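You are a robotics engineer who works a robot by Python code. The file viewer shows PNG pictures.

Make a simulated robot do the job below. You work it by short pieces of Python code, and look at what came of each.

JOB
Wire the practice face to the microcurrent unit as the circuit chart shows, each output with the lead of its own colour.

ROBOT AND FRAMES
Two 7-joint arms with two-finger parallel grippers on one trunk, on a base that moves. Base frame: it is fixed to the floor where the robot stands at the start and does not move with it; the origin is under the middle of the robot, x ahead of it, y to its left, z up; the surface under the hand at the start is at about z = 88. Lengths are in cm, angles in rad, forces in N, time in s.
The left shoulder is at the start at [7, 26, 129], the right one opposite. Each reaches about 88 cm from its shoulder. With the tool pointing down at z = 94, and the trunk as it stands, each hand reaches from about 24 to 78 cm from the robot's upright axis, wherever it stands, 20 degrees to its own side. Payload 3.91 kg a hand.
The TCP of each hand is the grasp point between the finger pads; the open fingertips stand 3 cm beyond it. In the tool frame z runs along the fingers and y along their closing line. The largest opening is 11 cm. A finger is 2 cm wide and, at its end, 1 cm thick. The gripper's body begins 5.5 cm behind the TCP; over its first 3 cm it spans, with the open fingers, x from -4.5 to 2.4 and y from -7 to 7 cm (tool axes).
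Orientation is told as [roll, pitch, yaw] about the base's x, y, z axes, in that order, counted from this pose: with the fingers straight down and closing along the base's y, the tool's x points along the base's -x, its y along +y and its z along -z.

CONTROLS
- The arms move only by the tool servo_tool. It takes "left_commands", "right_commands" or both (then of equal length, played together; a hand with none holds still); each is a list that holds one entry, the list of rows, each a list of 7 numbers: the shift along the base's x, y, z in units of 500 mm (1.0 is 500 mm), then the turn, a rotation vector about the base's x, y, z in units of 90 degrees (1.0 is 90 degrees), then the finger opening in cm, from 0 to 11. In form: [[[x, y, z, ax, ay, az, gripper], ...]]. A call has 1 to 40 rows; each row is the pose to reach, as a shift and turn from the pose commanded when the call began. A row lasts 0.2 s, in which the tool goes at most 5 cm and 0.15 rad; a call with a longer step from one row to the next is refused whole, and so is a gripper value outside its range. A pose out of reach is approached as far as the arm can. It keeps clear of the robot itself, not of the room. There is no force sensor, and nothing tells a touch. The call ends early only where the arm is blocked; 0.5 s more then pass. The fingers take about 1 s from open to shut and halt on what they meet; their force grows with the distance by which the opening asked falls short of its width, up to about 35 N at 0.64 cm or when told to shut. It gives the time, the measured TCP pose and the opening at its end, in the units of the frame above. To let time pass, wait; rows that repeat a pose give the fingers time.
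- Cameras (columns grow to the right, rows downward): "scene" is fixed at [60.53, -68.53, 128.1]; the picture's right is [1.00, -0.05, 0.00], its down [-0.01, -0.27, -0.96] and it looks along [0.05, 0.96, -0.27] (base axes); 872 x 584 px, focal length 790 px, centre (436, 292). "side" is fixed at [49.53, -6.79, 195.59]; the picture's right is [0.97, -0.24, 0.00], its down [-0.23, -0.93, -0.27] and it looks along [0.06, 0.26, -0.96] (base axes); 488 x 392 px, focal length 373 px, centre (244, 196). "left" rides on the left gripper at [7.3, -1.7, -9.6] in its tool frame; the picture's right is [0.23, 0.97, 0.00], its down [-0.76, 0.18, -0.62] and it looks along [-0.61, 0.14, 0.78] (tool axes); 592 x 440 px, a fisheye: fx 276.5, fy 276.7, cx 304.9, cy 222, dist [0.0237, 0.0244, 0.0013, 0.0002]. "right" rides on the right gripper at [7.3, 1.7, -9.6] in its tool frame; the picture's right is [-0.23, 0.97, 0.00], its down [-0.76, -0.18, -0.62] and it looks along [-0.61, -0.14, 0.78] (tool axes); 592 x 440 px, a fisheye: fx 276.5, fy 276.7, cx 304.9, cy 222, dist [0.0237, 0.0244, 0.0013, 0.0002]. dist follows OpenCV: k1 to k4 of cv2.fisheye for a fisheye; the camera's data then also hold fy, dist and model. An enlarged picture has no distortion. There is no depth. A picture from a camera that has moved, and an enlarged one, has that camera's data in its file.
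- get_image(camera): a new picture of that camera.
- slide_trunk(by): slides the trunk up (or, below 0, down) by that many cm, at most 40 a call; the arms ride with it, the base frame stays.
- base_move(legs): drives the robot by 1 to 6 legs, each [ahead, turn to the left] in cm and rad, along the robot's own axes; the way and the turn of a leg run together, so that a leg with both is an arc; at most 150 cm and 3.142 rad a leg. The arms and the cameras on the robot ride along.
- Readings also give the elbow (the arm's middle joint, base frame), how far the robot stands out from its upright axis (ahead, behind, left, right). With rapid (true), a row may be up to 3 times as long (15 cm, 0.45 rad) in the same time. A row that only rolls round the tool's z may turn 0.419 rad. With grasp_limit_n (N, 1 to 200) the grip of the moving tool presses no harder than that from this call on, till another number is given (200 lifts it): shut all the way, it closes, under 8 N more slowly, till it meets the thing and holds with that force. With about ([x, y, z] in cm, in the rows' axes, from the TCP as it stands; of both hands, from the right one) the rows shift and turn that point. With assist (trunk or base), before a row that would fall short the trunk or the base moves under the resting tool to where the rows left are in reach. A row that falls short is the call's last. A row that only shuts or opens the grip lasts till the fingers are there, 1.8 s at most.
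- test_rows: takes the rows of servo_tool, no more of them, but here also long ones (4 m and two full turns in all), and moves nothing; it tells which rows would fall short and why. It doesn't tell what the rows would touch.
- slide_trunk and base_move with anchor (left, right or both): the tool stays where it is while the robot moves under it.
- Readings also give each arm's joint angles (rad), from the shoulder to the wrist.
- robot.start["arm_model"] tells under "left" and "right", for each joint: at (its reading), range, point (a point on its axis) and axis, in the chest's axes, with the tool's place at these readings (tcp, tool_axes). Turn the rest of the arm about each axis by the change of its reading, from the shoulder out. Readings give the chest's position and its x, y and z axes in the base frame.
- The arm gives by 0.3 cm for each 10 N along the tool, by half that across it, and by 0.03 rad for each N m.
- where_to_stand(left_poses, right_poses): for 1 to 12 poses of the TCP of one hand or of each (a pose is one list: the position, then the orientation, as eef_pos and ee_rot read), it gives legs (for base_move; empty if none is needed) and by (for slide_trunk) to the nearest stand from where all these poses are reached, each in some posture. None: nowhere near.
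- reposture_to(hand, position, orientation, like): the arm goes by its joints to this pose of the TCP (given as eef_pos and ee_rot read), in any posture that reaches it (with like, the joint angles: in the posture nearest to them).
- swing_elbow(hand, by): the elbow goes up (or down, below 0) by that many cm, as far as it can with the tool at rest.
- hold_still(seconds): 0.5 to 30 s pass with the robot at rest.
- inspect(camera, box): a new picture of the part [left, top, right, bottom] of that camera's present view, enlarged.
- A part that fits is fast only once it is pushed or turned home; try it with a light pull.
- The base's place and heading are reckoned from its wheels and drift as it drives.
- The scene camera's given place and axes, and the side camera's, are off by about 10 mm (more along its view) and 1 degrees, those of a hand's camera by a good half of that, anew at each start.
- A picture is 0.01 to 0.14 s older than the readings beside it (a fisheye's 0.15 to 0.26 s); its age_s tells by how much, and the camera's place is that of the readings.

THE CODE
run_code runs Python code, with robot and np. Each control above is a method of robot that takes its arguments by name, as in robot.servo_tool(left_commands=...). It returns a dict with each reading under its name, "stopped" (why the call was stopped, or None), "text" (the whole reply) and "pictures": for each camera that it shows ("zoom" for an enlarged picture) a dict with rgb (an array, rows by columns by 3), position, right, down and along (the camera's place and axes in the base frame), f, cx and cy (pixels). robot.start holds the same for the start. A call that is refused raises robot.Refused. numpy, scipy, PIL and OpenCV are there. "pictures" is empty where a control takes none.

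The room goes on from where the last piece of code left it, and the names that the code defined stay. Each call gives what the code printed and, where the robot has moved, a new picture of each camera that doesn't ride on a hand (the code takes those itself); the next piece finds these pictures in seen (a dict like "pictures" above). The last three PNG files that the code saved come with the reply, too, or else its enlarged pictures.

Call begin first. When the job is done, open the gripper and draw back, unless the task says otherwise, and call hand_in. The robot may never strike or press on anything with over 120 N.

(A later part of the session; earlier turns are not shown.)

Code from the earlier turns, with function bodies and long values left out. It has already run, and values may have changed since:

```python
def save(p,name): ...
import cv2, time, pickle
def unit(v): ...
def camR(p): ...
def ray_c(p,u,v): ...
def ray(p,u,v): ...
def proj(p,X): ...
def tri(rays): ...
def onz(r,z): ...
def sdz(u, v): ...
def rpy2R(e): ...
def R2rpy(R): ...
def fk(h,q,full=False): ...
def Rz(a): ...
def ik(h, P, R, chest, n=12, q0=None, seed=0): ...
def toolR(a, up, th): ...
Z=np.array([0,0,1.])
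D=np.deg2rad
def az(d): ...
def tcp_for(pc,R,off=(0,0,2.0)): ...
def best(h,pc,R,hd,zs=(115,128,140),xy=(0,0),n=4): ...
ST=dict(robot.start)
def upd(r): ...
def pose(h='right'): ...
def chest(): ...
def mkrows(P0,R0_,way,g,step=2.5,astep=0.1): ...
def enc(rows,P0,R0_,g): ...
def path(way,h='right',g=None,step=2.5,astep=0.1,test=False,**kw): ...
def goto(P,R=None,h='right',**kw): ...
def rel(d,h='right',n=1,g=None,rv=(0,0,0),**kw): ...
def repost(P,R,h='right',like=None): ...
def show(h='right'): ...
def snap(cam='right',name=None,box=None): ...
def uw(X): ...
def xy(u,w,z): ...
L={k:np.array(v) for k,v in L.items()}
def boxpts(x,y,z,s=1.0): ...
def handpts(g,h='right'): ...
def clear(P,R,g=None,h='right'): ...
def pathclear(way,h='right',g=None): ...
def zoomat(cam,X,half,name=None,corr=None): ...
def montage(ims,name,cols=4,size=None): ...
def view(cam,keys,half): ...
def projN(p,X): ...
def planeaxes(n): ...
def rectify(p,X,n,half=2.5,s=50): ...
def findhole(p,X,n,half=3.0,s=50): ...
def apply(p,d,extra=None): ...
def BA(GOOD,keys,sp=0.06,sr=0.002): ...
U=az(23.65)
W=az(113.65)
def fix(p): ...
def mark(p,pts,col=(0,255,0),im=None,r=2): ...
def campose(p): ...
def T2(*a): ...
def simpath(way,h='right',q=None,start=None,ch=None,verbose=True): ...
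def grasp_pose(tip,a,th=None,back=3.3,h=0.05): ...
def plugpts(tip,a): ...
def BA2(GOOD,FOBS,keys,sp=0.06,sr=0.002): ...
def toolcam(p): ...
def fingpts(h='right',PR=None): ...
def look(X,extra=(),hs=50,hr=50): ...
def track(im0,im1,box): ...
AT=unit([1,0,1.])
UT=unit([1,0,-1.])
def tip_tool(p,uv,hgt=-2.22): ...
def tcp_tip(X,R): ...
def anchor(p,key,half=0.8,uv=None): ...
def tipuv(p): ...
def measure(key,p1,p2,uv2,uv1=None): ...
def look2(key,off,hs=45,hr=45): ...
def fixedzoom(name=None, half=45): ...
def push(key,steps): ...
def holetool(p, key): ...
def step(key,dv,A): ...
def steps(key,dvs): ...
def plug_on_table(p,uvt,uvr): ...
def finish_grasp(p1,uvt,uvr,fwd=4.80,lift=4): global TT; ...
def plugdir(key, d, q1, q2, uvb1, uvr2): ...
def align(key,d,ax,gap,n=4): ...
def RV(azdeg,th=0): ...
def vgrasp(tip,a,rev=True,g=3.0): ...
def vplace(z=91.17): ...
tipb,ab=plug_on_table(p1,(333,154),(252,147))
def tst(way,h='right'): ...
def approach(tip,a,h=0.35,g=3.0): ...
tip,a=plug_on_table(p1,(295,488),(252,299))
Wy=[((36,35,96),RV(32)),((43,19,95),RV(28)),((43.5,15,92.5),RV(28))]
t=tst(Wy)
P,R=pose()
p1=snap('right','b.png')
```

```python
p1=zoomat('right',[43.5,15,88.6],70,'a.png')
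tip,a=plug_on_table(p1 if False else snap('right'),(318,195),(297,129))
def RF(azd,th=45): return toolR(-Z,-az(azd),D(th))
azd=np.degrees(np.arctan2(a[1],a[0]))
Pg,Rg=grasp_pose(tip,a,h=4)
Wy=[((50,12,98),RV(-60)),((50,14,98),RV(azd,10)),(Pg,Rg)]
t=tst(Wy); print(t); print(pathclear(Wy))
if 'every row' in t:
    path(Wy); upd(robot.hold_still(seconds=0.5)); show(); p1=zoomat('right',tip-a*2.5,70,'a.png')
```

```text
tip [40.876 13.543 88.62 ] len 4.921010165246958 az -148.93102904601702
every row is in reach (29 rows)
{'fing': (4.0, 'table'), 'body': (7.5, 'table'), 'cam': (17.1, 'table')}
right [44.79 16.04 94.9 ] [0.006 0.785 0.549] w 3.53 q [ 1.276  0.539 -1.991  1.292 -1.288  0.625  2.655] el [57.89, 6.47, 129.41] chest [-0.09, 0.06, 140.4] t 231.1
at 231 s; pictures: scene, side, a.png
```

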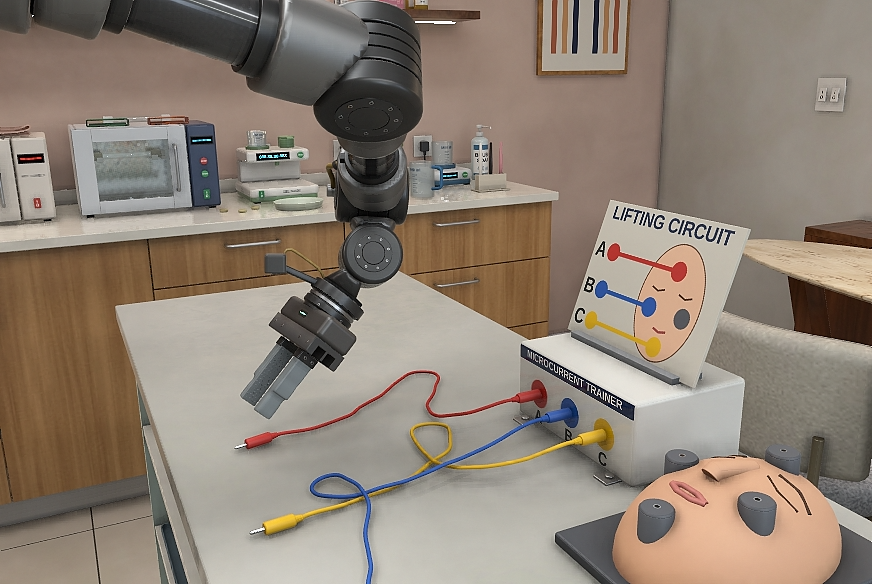

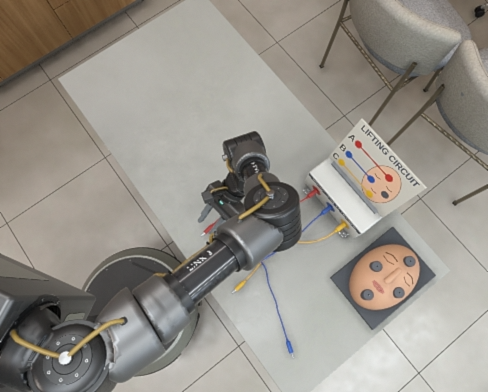

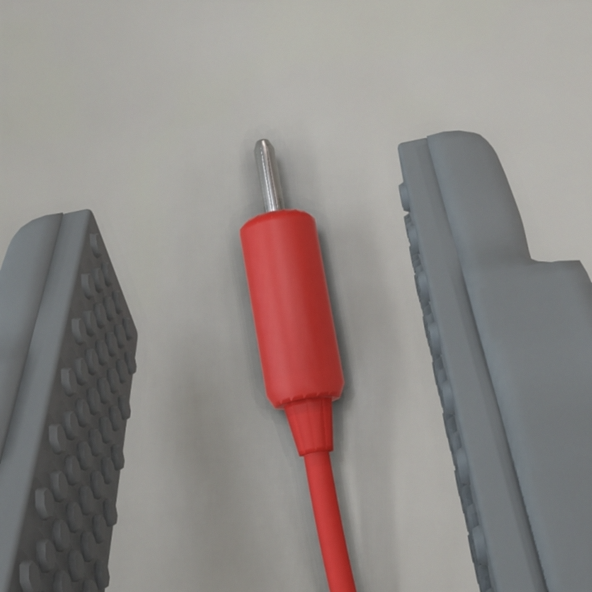

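```python
tip,a=plug_on_table(p1,(262,139),(317,453))
TT=4.8*AT-2.24*UT
RFo=RF(8)
Wf=[((48,10,101),RV(211,30)),((58,0,105),RV(205,-5)),(xy(66,-33,108),RF(20,30)),(xy(76,-39,107),RF(10)),(tcp_tip(L['fore']+Z*2,RFo),RFo)]
print(tst(Wf)); print(pathclear(Wf,g=1.1)); print(simpath(Wf,verbose=False))
p1,p2=approach(tip,a)
```

```text
tip [40.898 13.416 88.62 ] len 5.145470080233203 az -148.6834721998021
every row is in reach (20 rows)
{'fing': (3.9, 'face'), 'body': (6.3, 'chart1'), 'cam': (6.2, 'face')}
(np.float64(0.07578350379447629), array([ 0.002,  1.081,  0.134,  1.299, -0.619, -0.694,  1.509]))
right [45.08 15.86 91.12] [-0.011  0.784  0.545] w 3.02 q [ 1.229  0.473 -2.07   1.162 -1.236  0.66   2.597] el [56.1, 8.21, 127.2] chest [-0.08, 0.03, 140.36] t 233.6
at 234 s; pictures: scene, side, a.png, b.png
```

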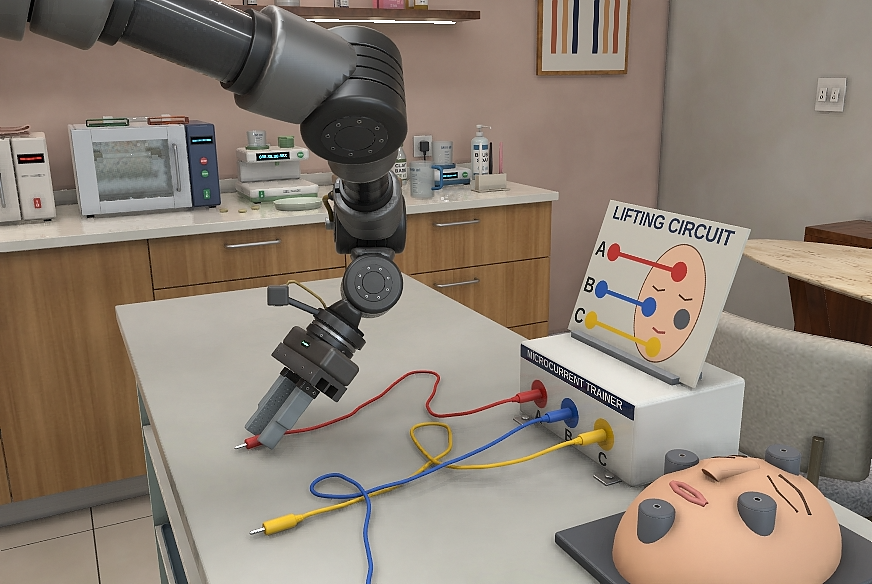

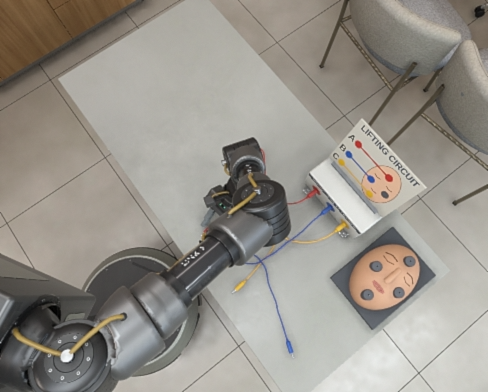

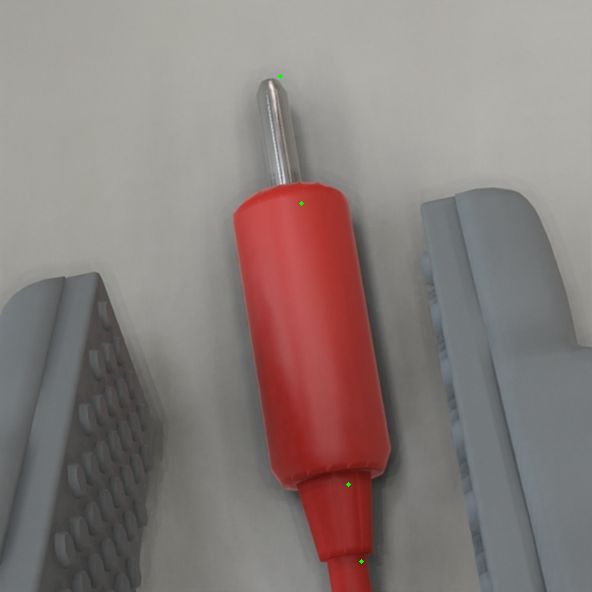

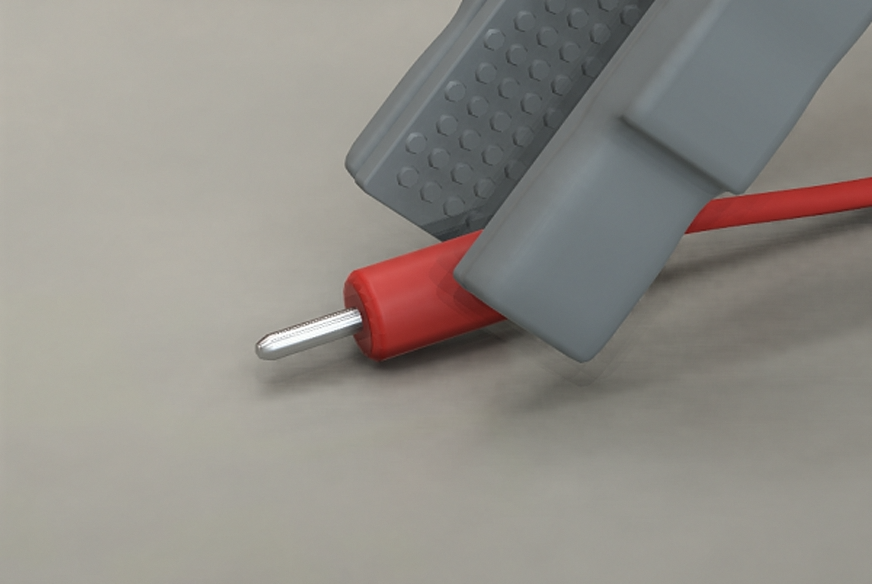

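```python
p3=finish_grasp(p1,(270,79),(345,557))
t=tst(Wf); print(t)
if 'every row' in t and ST['right_gripper_width']>0.8:
    path(Wf[:3]); show(); p1=snap('right','a.png')
```

```text
z 91.12 91.21938516897333 len 5.110091240060577 tip fwd 4.82085110665234 lat 0.23969227862520587 yaw 0.8446339723808407
move [-0.144  0.193 -0.31 ] [-0.    -0.    -0.015]
right [44.81 16.06 90.98] [-0.013  0.786  0.524] w 1.04 q [ 1.218  0.471 -2.061  1.15  -1.23   0.66   2.609] el [55.76, 8.1, 127.3] chest [-0.08, 0.03, 140.36] t 236.2
right [45.05 15.94 94.87] [-0.014  0.785  0.524] w 1.04 q [ 1.279  0.539 -2.     1.292 -1.286  0.63   2.67 ] el [57.64, 6.62, 129.19] chest [-0.08, 0.02, 140.36] t 237.5
every row is in reach (20 rows)
right [ 73.73  -3.69 107.93] [-0.01  -1.049  0.365] w 1.04 q [ 1.154  1.595 -2.166  2.086  0.632 -0.935  1.55 ] el [56.33, -31.1, 138.41] chest [0.04, -0.11, 140.37] t 242.3
at 243 s; pictures: scene, side, c.png, a.png
```

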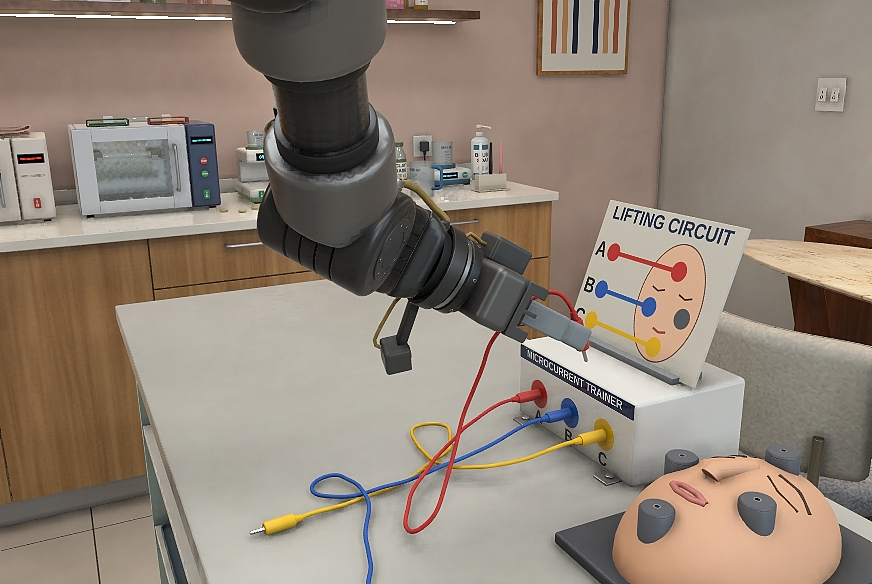

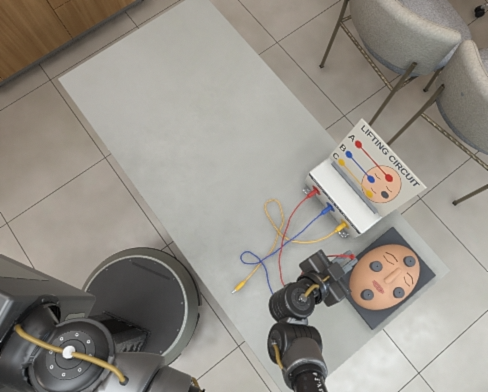

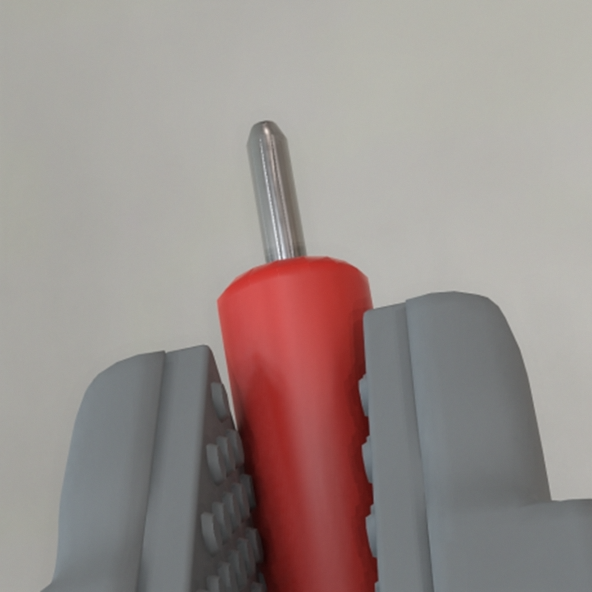

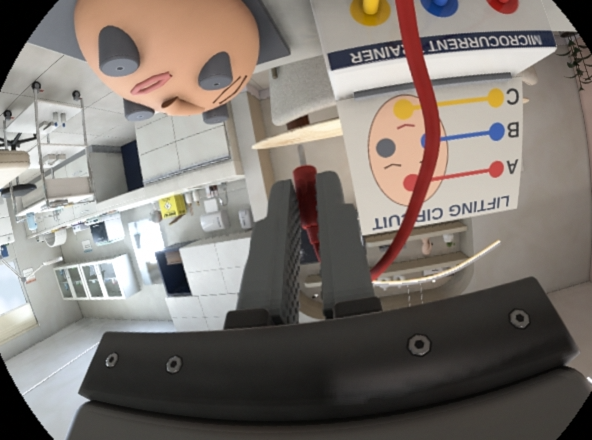

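```python
TT=tip_tool(p3,(264,122),-2.30); print(TT)
Wf2=[(xy(76,-39,107),RF(10)),(tcp_tip(L['fore']+Z*2,RFo),RFo)]
t=tst(Wf2); print(t, pathclear(Wf2,g=1.1))
if 'every row' in t:
    path(Wf2,step=1.5); upd(robot.hold_still(seconds=0.5)); show()
    p1,p2=look2('fore',Z*3,hs=65,hr=75)
```

```text
[1.764 0.    5.016]
every row is in reach (5 rows) {'fing': (3.9, 'face'), 'body': (6.3, 'chart1'), 'cam': (6.2, 'face')}
right [ 91.16  -7.43 103.73] [ 0.003 -0.782  0.131] w 1.04 q [ 1.26   1.412 -1.904  1.342 -0.344 -0.445  2.241] el [60.09, -24.18, 137.18] chest [0.04, 0.08, 140.98] t 246.0
pred tip 281.93271540405897 245.2148896420719
at 246 s; pictures: scene, side, a.png, b.png
```

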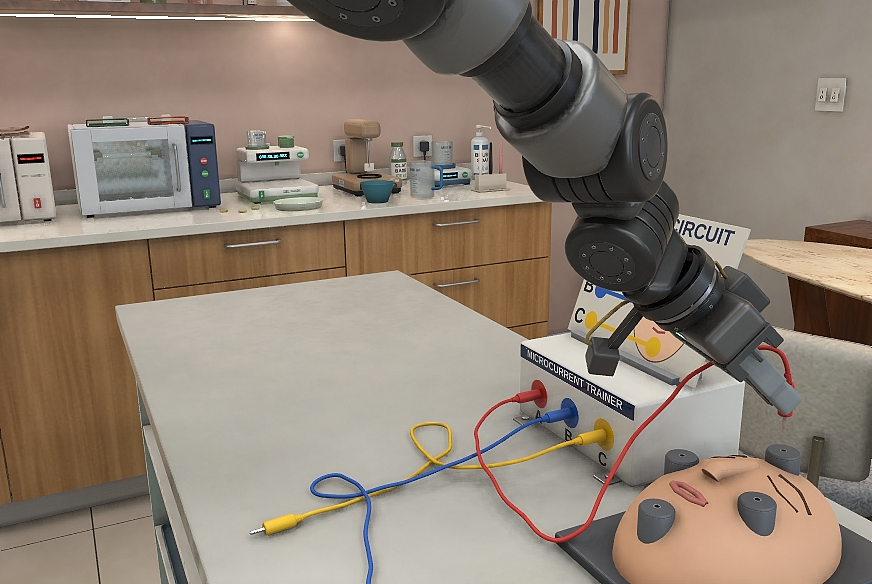

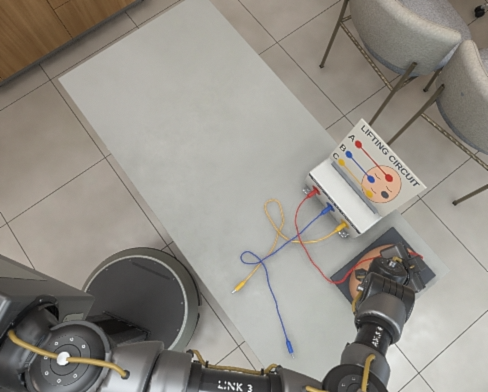

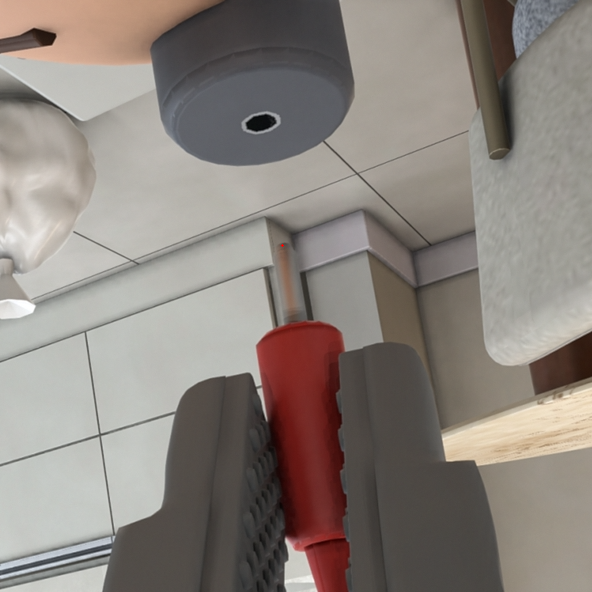

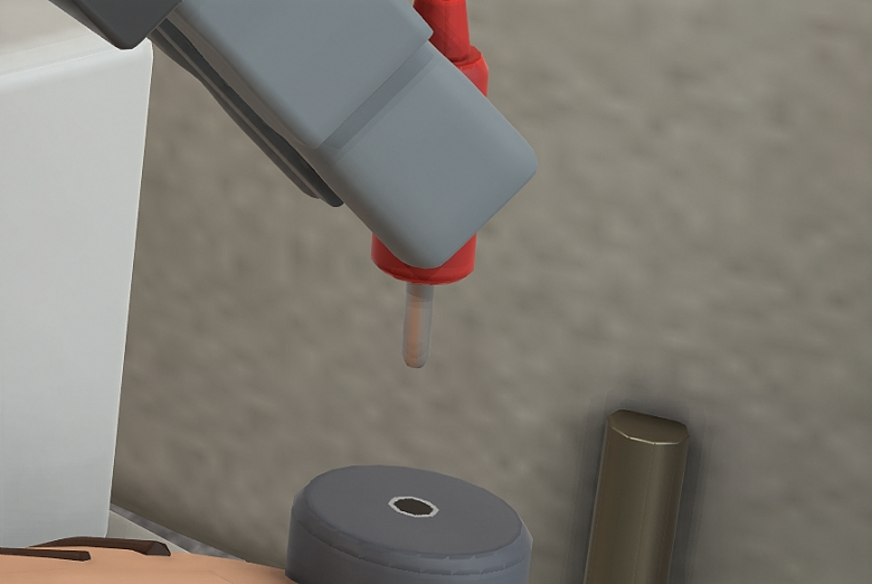

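```python
TT=tip_tool(p1,(284,243),-2.30)
d,q1,q2=measure('fore',p1,p2,(415,366),(284,243))
ax=plugdir('fore',d,q1,q2,(333,590),(440,2))
ax2=plugdir('fore',d,q1,q2,(294,322),(420,286))
```

```text
hole in right [260.4 122.5] score 1.14 shift [0.022 0.066 0.04 ]
  hole in scene [413.  506.4] score 0.79 shift [0.001 0.001 0.002]
  tip px [284 243] tip-hole (u,w,z) [-0.137  0.103  1.974] resid [0.008 0.008]
  axis (u,w,z) [ 0.063  0.005 -0.998] len 5.122511458118524
  axis (u,w,z) [ 0.08   0.014 -0.997] len 1.1619961660405267
at 246 s; pictures: none, as the robot has not moved
```

```python
align('fore',d,ax,0.4)
p1,p2=look2('fore',Z*2.2,hs=65,hr=50)
```

```text
turn deg [-1.701  3.213  0.   ] move [ 0.446 -0.08  -1.447]
right [ 91.53  -7.43 102.42] [-0.025 -0.727  0.153] w 1.04 q [ 1.246  1.365 -1.901  1.258 -0.396 -0.382  2.248] el [60.41, -23.07, 136.78] chest [0.03, 0.09, 140.98] t 247.7
pred tip 258.349761755216 133.2837024226389
at 248 s; pictures: scene, side, a.png, b.png
```

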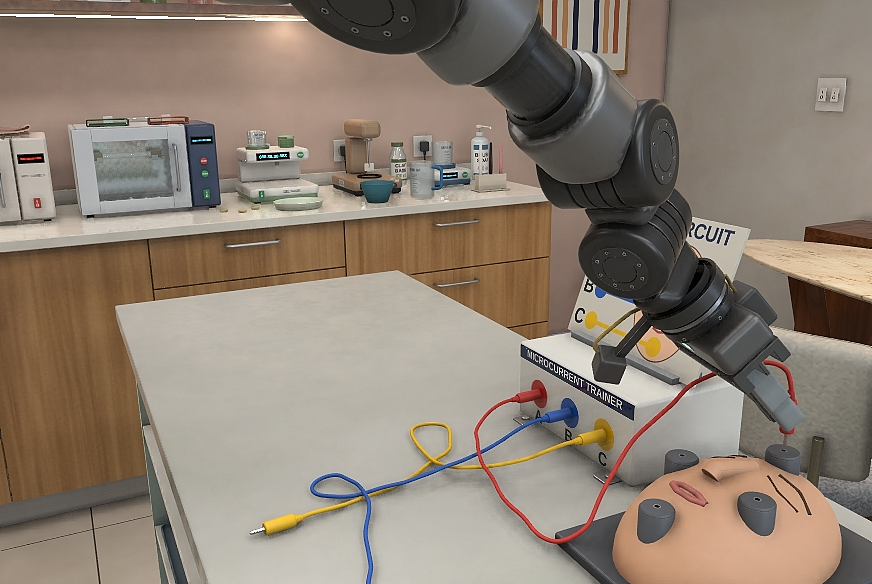

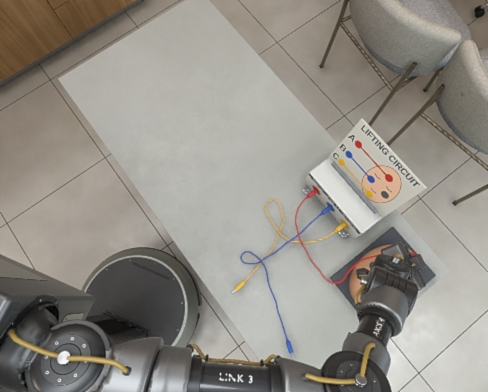

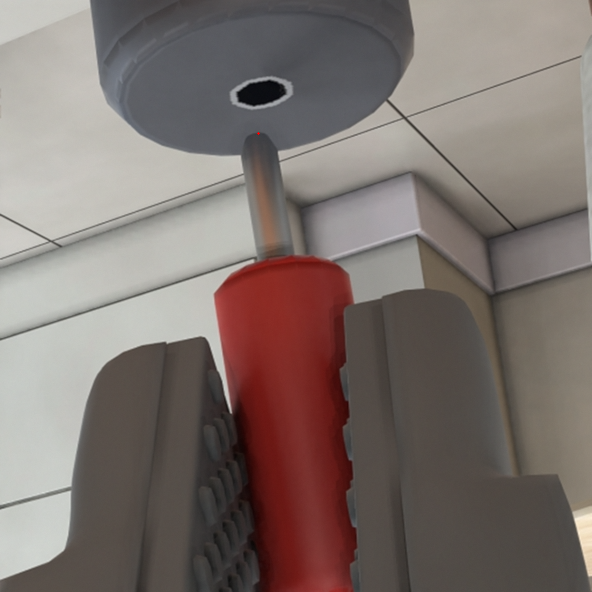

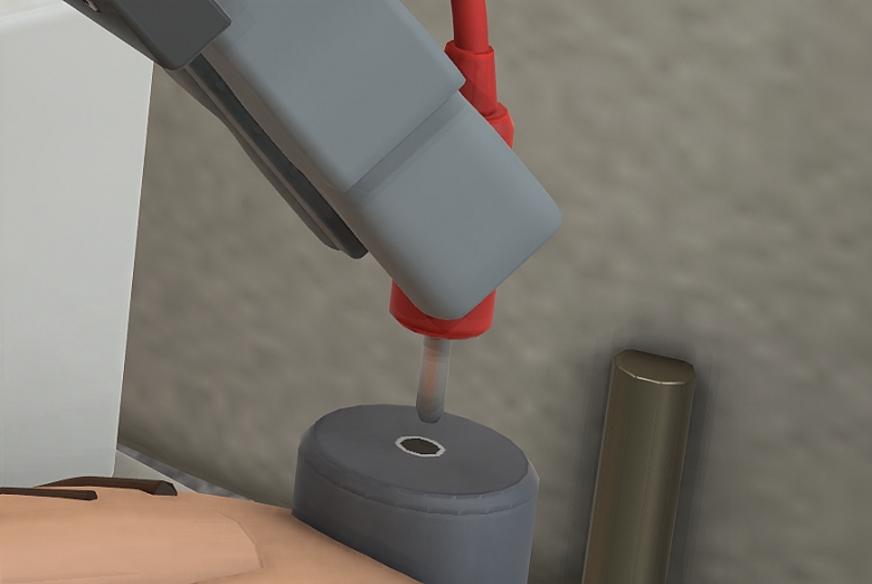

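```python
d,q1,q2=measure('fore',p1,p2,(429,421))
ax=plugdir('fore',d,q1,q2,(273,258),(470,47))
lat=d-Z*d[2]; F=az(8)
steps('fore',[-lat*0.85-Z*(d[2]-0.1)])
```

```text
hole in right [260.7  92.8] score 1.26 shift [0.002 0.072 0.006]
  hole in scene [419.7 445.9] score 0.78 shift [0.    0.001 0.002]
  tip px [258.3 133.3] tip-hole (u,w,z) [ 0.013 -0.082  0.378] resid [0.013 0.013]
  axis (u,w,z) [ 0.026  0.016 -1.   ] len 5.303335083711
[-0.011  0.07  -0.278] tip-hole [-0.058 -0.051  0.101] [0.039 0.019 0.238] rot [-0.025, -0.727, 0.153] w 1.04
at 249 s; pictures: scene, side, a.png, b.png
```

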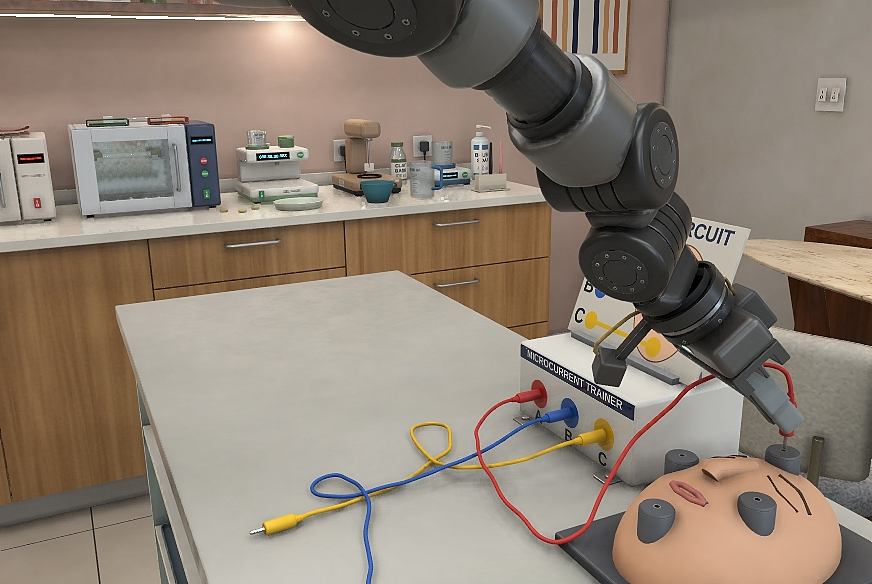

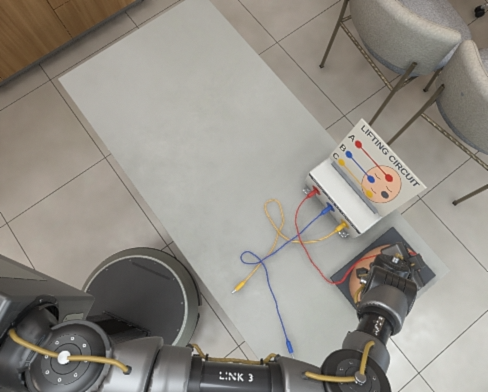

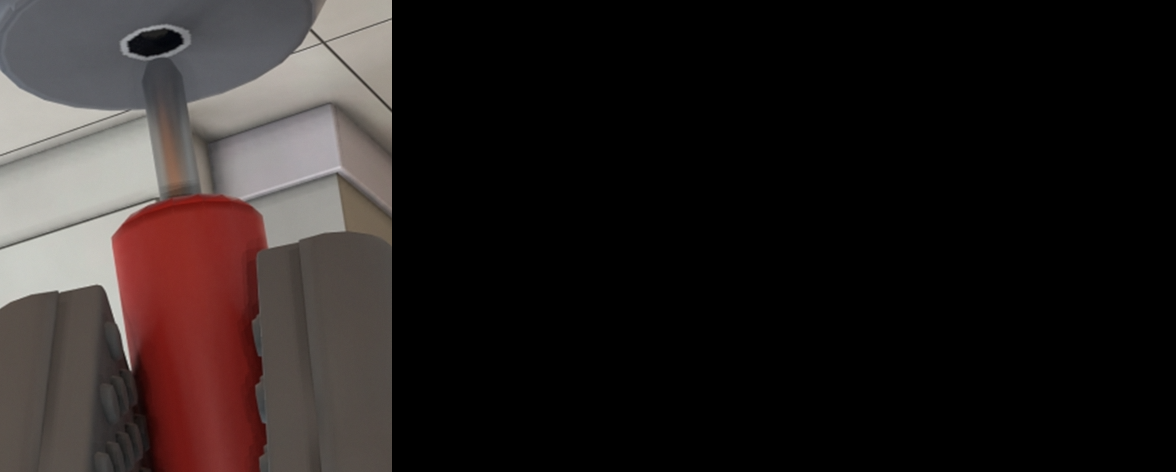

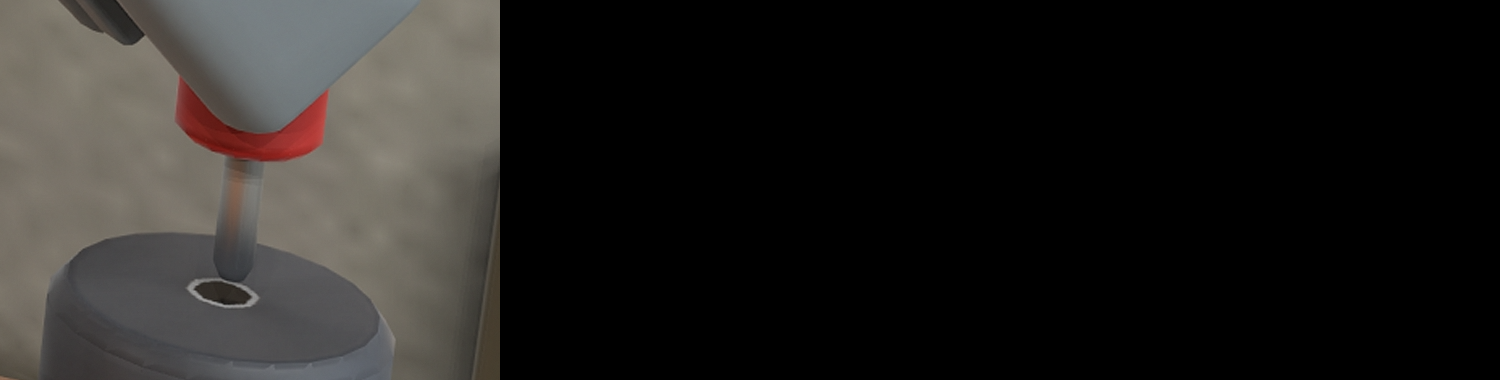

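```python
p1=fixedzoom(); p2=zoomat('scene',L['fore']+Z*1.0,45)
d,q1,q2=measure('fore',p1,p2,(232+200,279+100))
lat=d-Z*d[2]
steps('fore',[-lat*0.9-Z*(d[2]-0.03),-Z*0.4,-Z*0.5])
```

```text
hole in right [254.8 102.2] score 1.15 shift [0.024 0.101 0.048]
  hole in scene [422.5 392.7] score 0.73 shift [-0.002 -0.    -0.002]
  tip px [261.  118.1] tip-hole (u,w,z) [ 0.095 -0.004  0.109] resid [0.007 0.007]
[-0.085  0.004 -0.079] tip-hole [-0.151 -0.085  0.066] [-0.166 -0.     0.058] rot [-0.025, -0.727, 0.153] w 1.04
[ 0.   0.  -0.4] tip-hole [-0.17  -0.105 -0.241] [-0.016  0.001 -0.24 ] rot [-0.027, -0.728, 0.153] w 1.04
[ 0.   0.  -0.5] tip-hole [-0.274 -0.027 -0.646] [-0.136 -0.072 -0.726] rot [-0.027, -0.73, 0.155] w 1.04
at 253 s; pictures: scene, side, a.png, b.png
```

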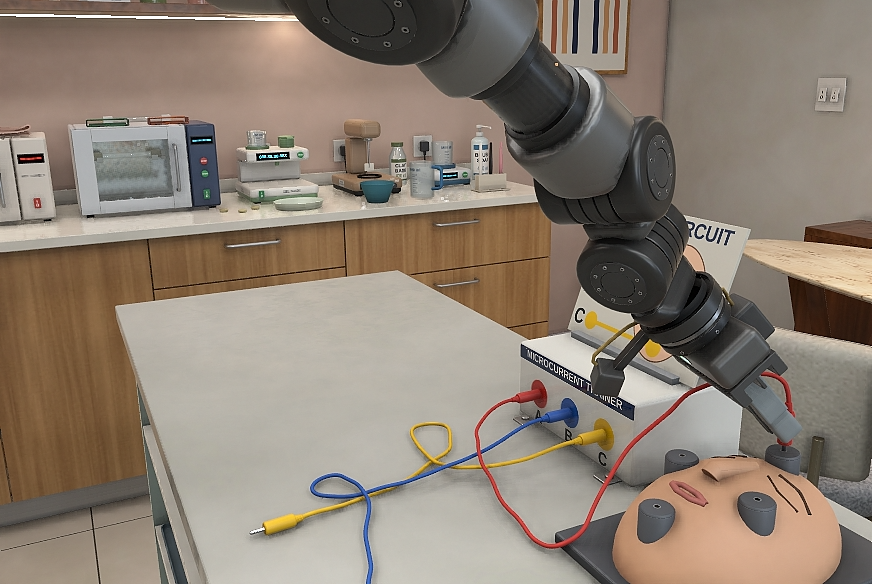

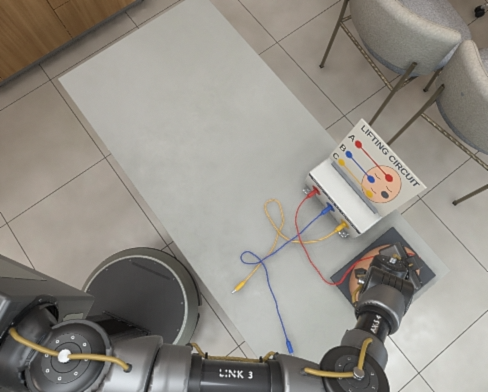

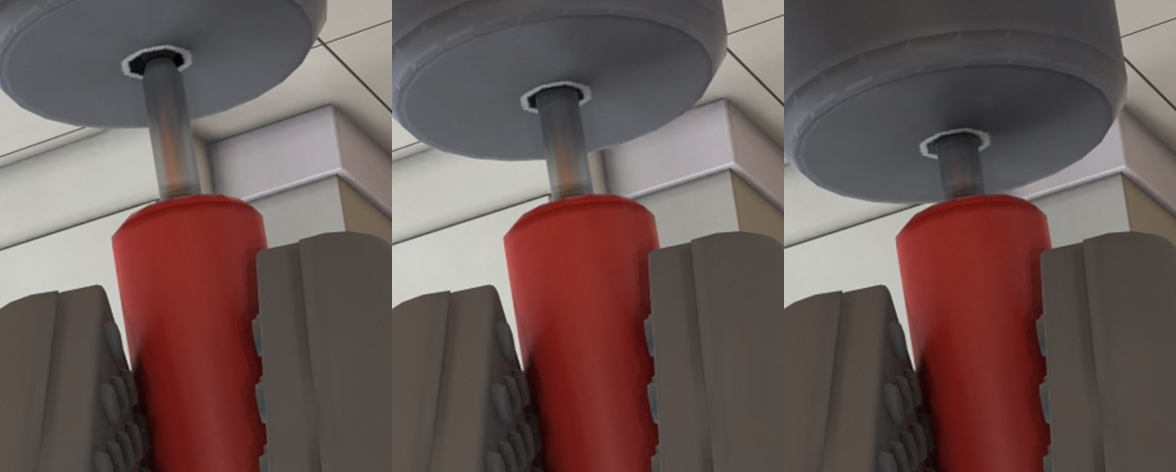

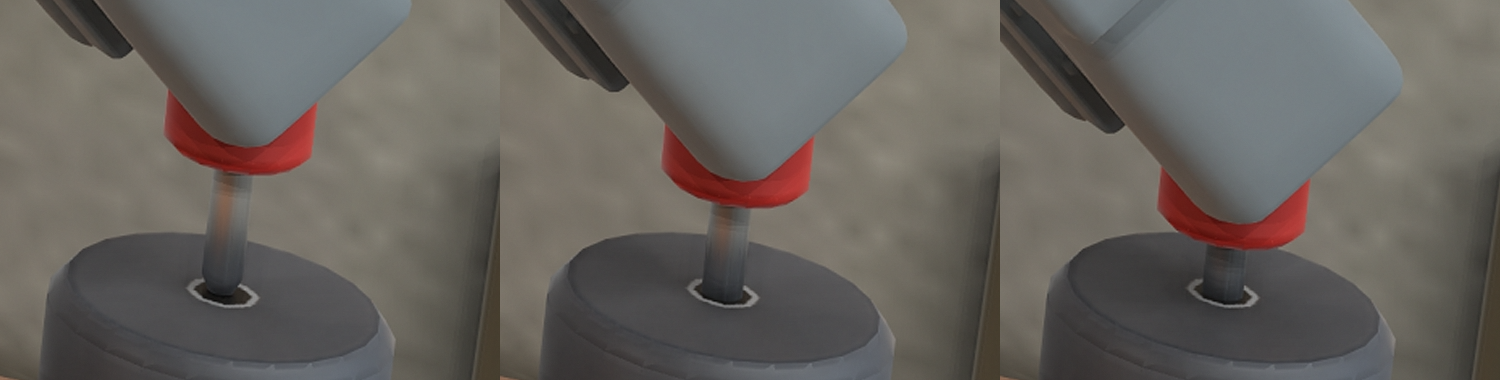

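```python
steps('fore',[-Z*0.38+F*0.05,-Z*0.3+F*0.05,-Z*0.28+F*0.04])
```

```text
[ 0.048 -0.013 -0.38 ] tip-hole [-0.242 -0.097 -0.83 ] [-0.088 -0.036 -0.896] rot [-0.025, -0.73, 0.151] w 1.04
[ 0.048 -0.013 -0.3  ] tip-hole [-0.225 -0.043 -0.997] [-0.097  0.13  -0.998] rot [-0.027, -0.739, 0.152] w 1.04
[ 0.039 -0.011 -0.28 ] tip-hole [-0.134  0.051 -1.42 ] [-0.02   0.093 -1.338] rot [-0.026, -0.734, 0.15] w 1.04
at 256 s; pictures: scene, side, a.png, b.png
```

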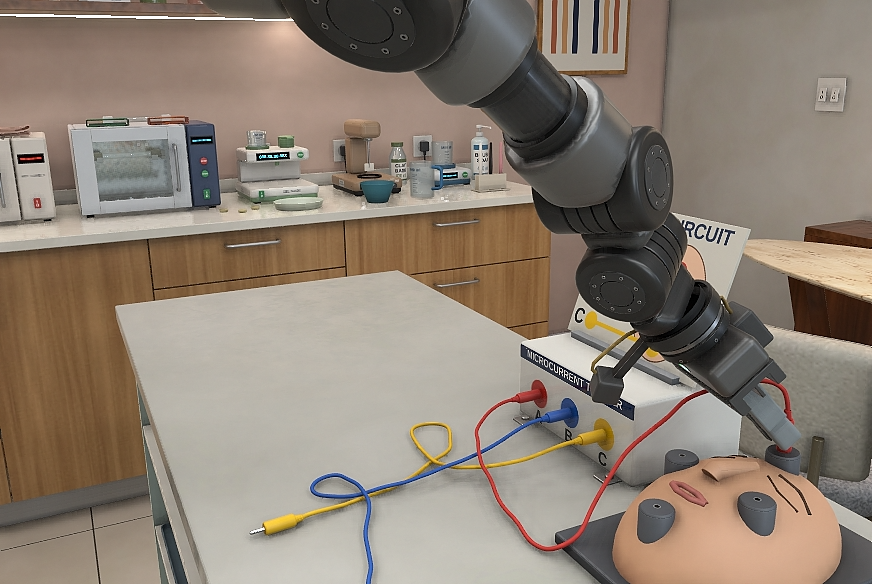

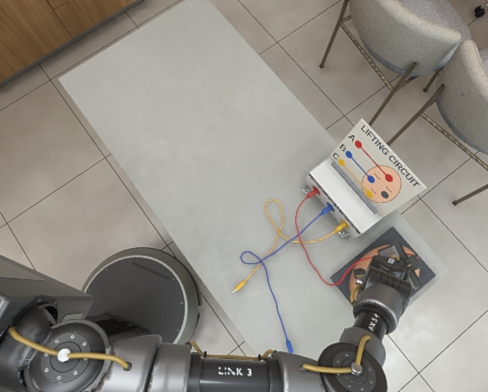

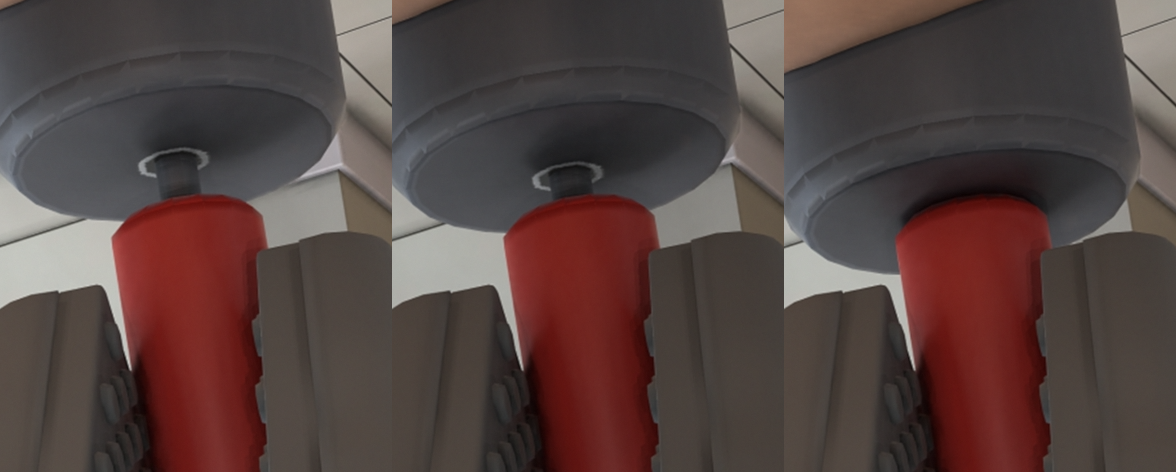

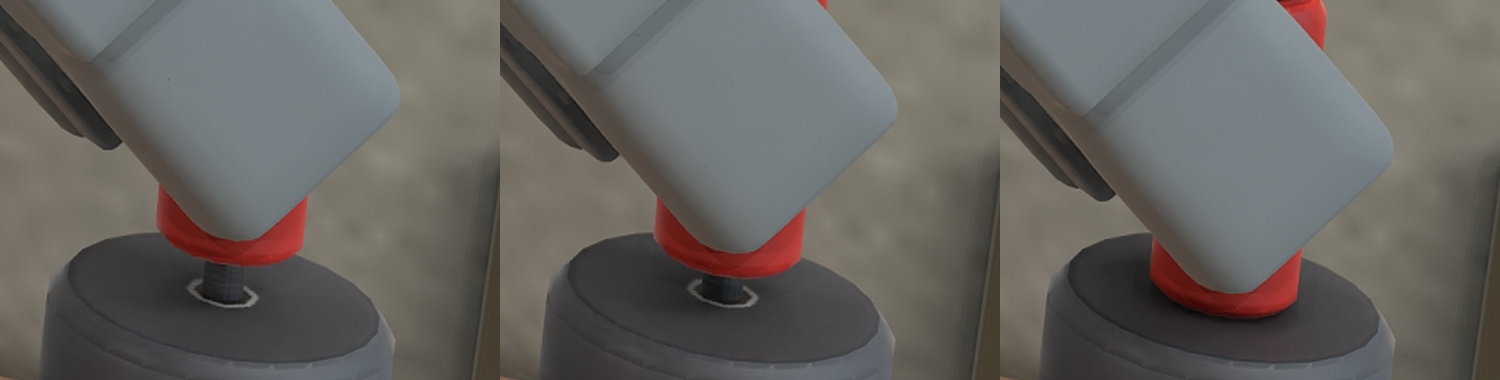

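```python
steps('fore',[-Z*0.12,Z*0.57-F*0.14,Z*0.12])
rel(-Z*0.12,n=2); rel([0,0,0],g=2.6,n=2); show()
p1=snap('right'); p2=snap('side',None,[330,220,450,320]); p3=snap('scene',None,[650,320,850,480])
montage([p1['rgb'],p2['rgb'],cv2.resize(p3['rgb'],(657,440))],'c.png',3)
```

```text
[ 0.    0.   -0.12] tip-hole [-0.131  0.052 -1.427] [-0.042  0.078 -1.35 ] rot [-0.028, -0.733, 0.149] w 1.04
[-0.135  0.038  0.57 ] tip-hole [-0.129  0.054 -1.432] [-0.044  0.091 -1.349] rot [-0.024, -0.724, 0.153] w 1.04
[0.   0.   0.12] tip-hole [-0.181 -0.082 -1.326] [-0.038  0.089 -1.346] rot [-0.026, -0.725, 0.153] w 1.04
right [ 91.29  -7.41 100.59] [-0.026 -0.725  0.153] w 2.64 q [ 1.194  1.337 -1.901  1.227 -0.351 -0.374  2.264] el [60.68, -21.95, 135.95] chest [0.04, 0.13, 140.94] t 261.4
at 261 s; pictures: scene, side, a.png, b.png, c.png
```

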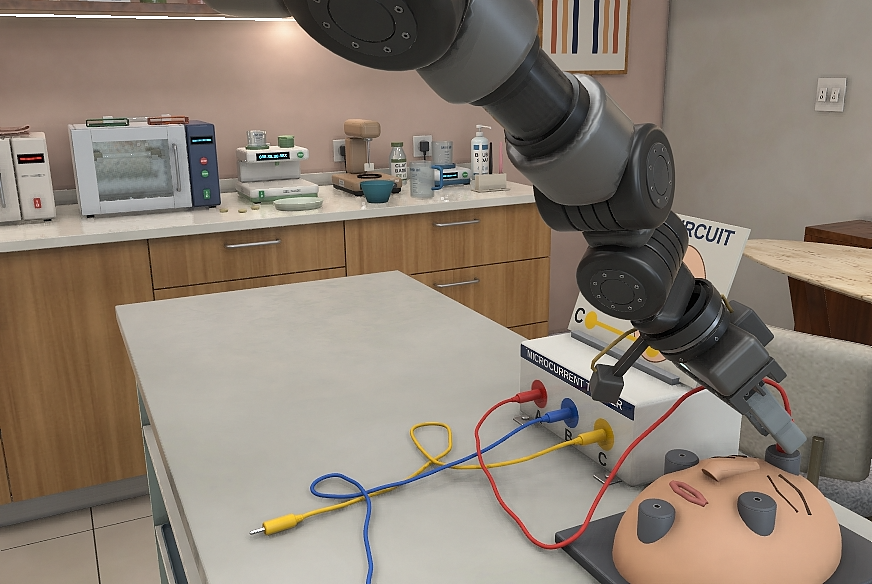

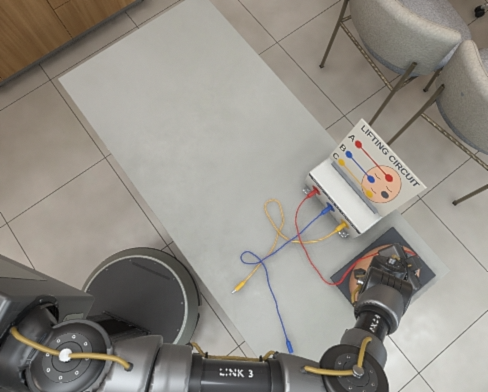

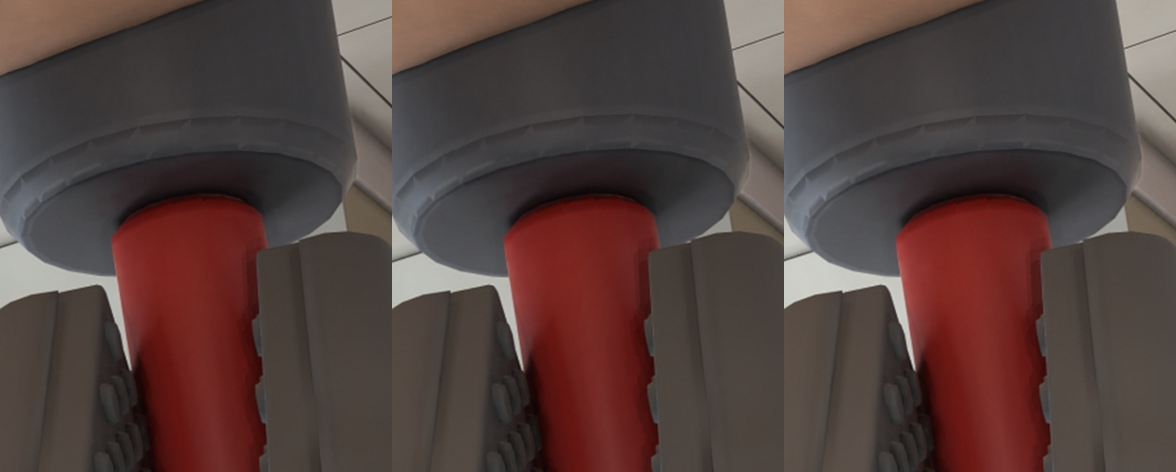

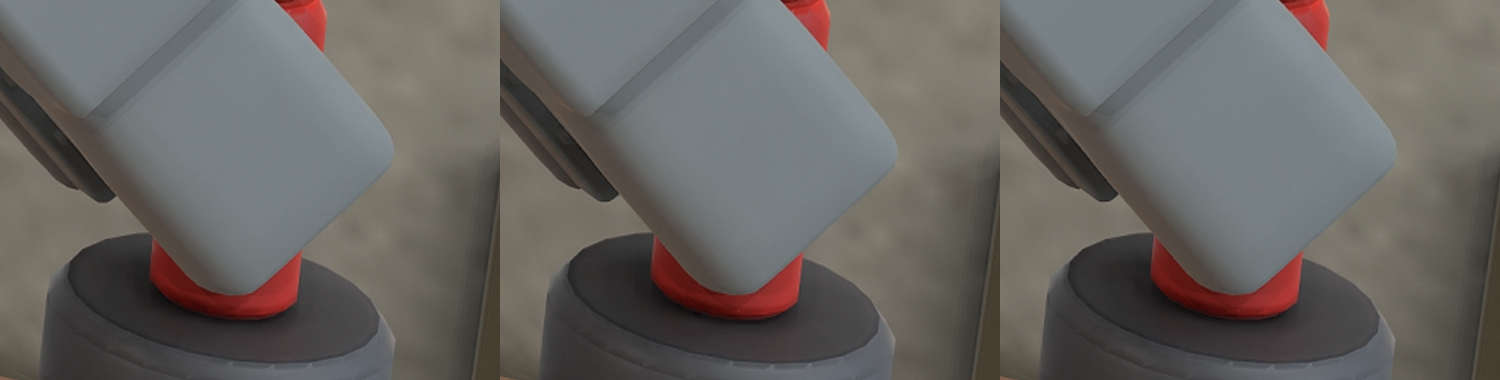

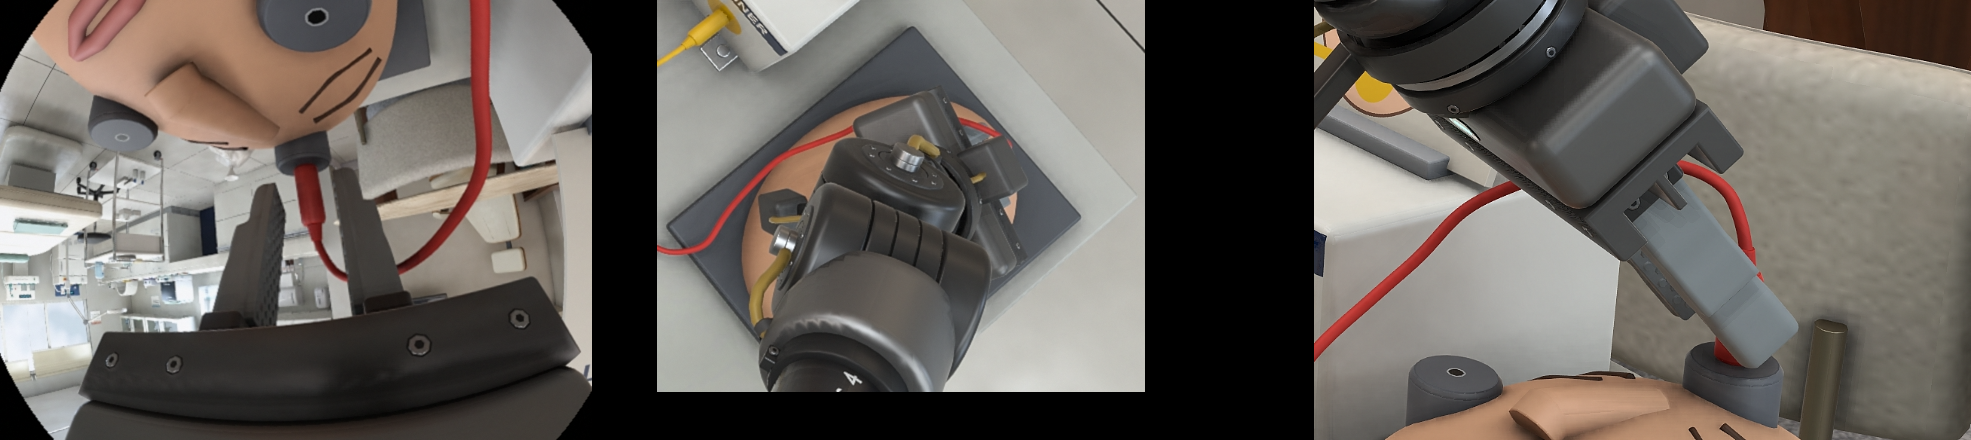

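```python
P,R=pose(); rel(-R[:,2]*4,n=5); rel(-R[:,2]*6-W*2,n=6); show()
p1=snap('right','a.png'); p2=zoomat('scene',L['fore']+Z*2-U*3,100,'b.png')
```

```text
right [ 85.67  -9.82 108.01] [-0.026 -0.725  0.153] w 2.64 q [ 1.302  1.593 -1.785  1.627 -0.557 -0.545  2.246] el [57.17, -30.25, 139.58] chest [0.02, 0.13, 140.94] t 264.9
at 265 s; pictures: scene, side, a.png, b.png
```

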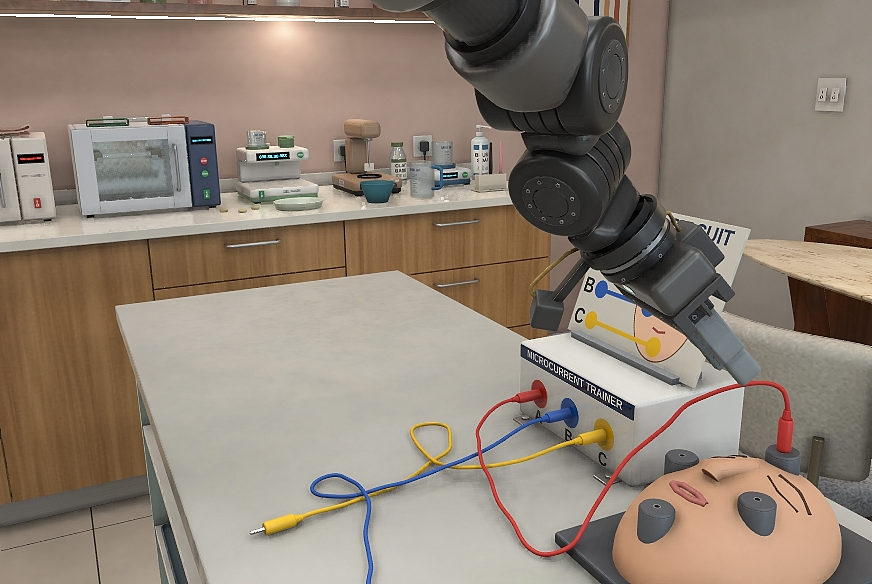

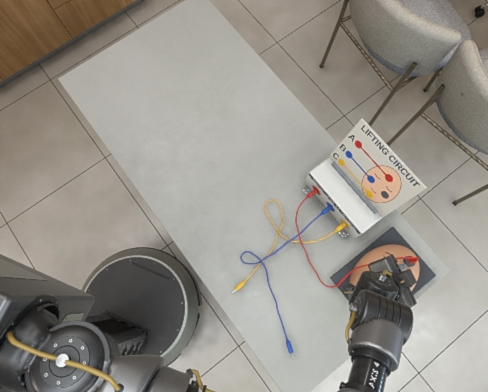

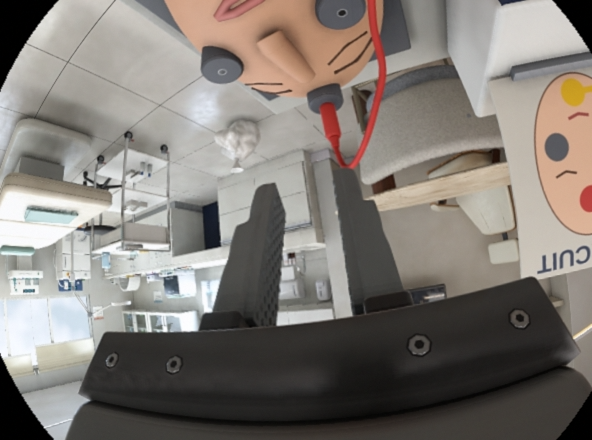

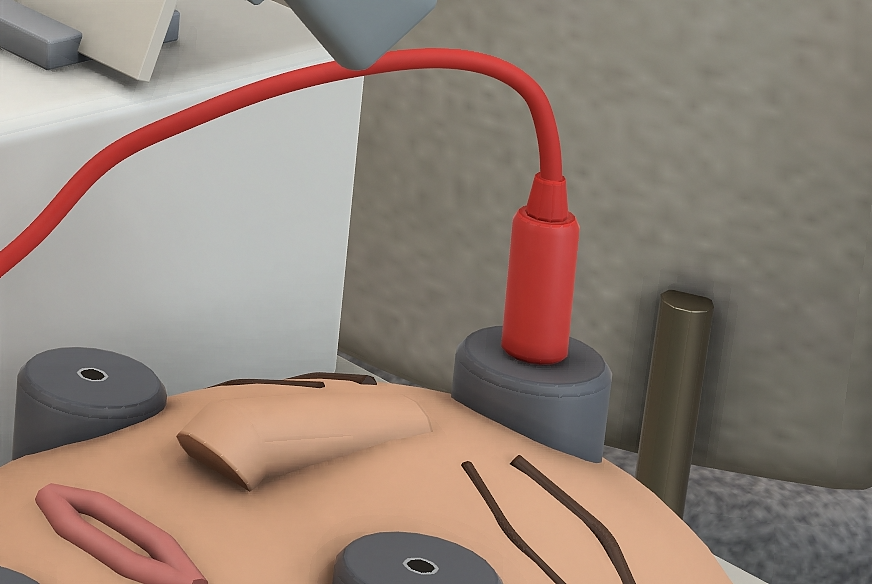

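```python
azd=np.degrees(np.arctan2(ab[1],ab[0])); Pg,Rg=grasp_pose(tipb,ab,h=4); Pg0,_=grasp_pose(tipb,ab,h=0)
W0=[(xy(66,-48,112),RF(15,55)),(xy(52,-44,104),RV(215,0))]
Wy=W0+[((58,-19,99),RV(azd,15)),(Pg,Rg),(Pg0,Rg)]
print(tst(Wy),pathclear(Wy)); print(simpath(Wy,verbose=False))
path(W0); show()
pS=snap('side',None,[270,200,450,330]); pC=snap('scene',None,[460,340,840,584]); save(pS,'a.png'); save(pC,'b.png')
```

```text
every row is in reach (22 rows) {'fing': (0.0, 'table'), 'body': (3.5, 'table'), 'cam': (12.5, 'face')}
(np.float64(0.005066375234966447), array([ 1.034,  1.042, -2.114,  1.662, -1.41 , -0.386,  1.671]))
right [ 65.37 -19.45 104.07] [0.002 0.001 0.607] w 2.64 q [ 1.19   1.791 -1.702  1.862 -1.066 -0.058  1.96 ] el [52.73, -35.73, 142.01] chest [0.06, 0.03, 140.65] t 268.0
at 268 s; pictures: scene, side, a.png, b.png
```

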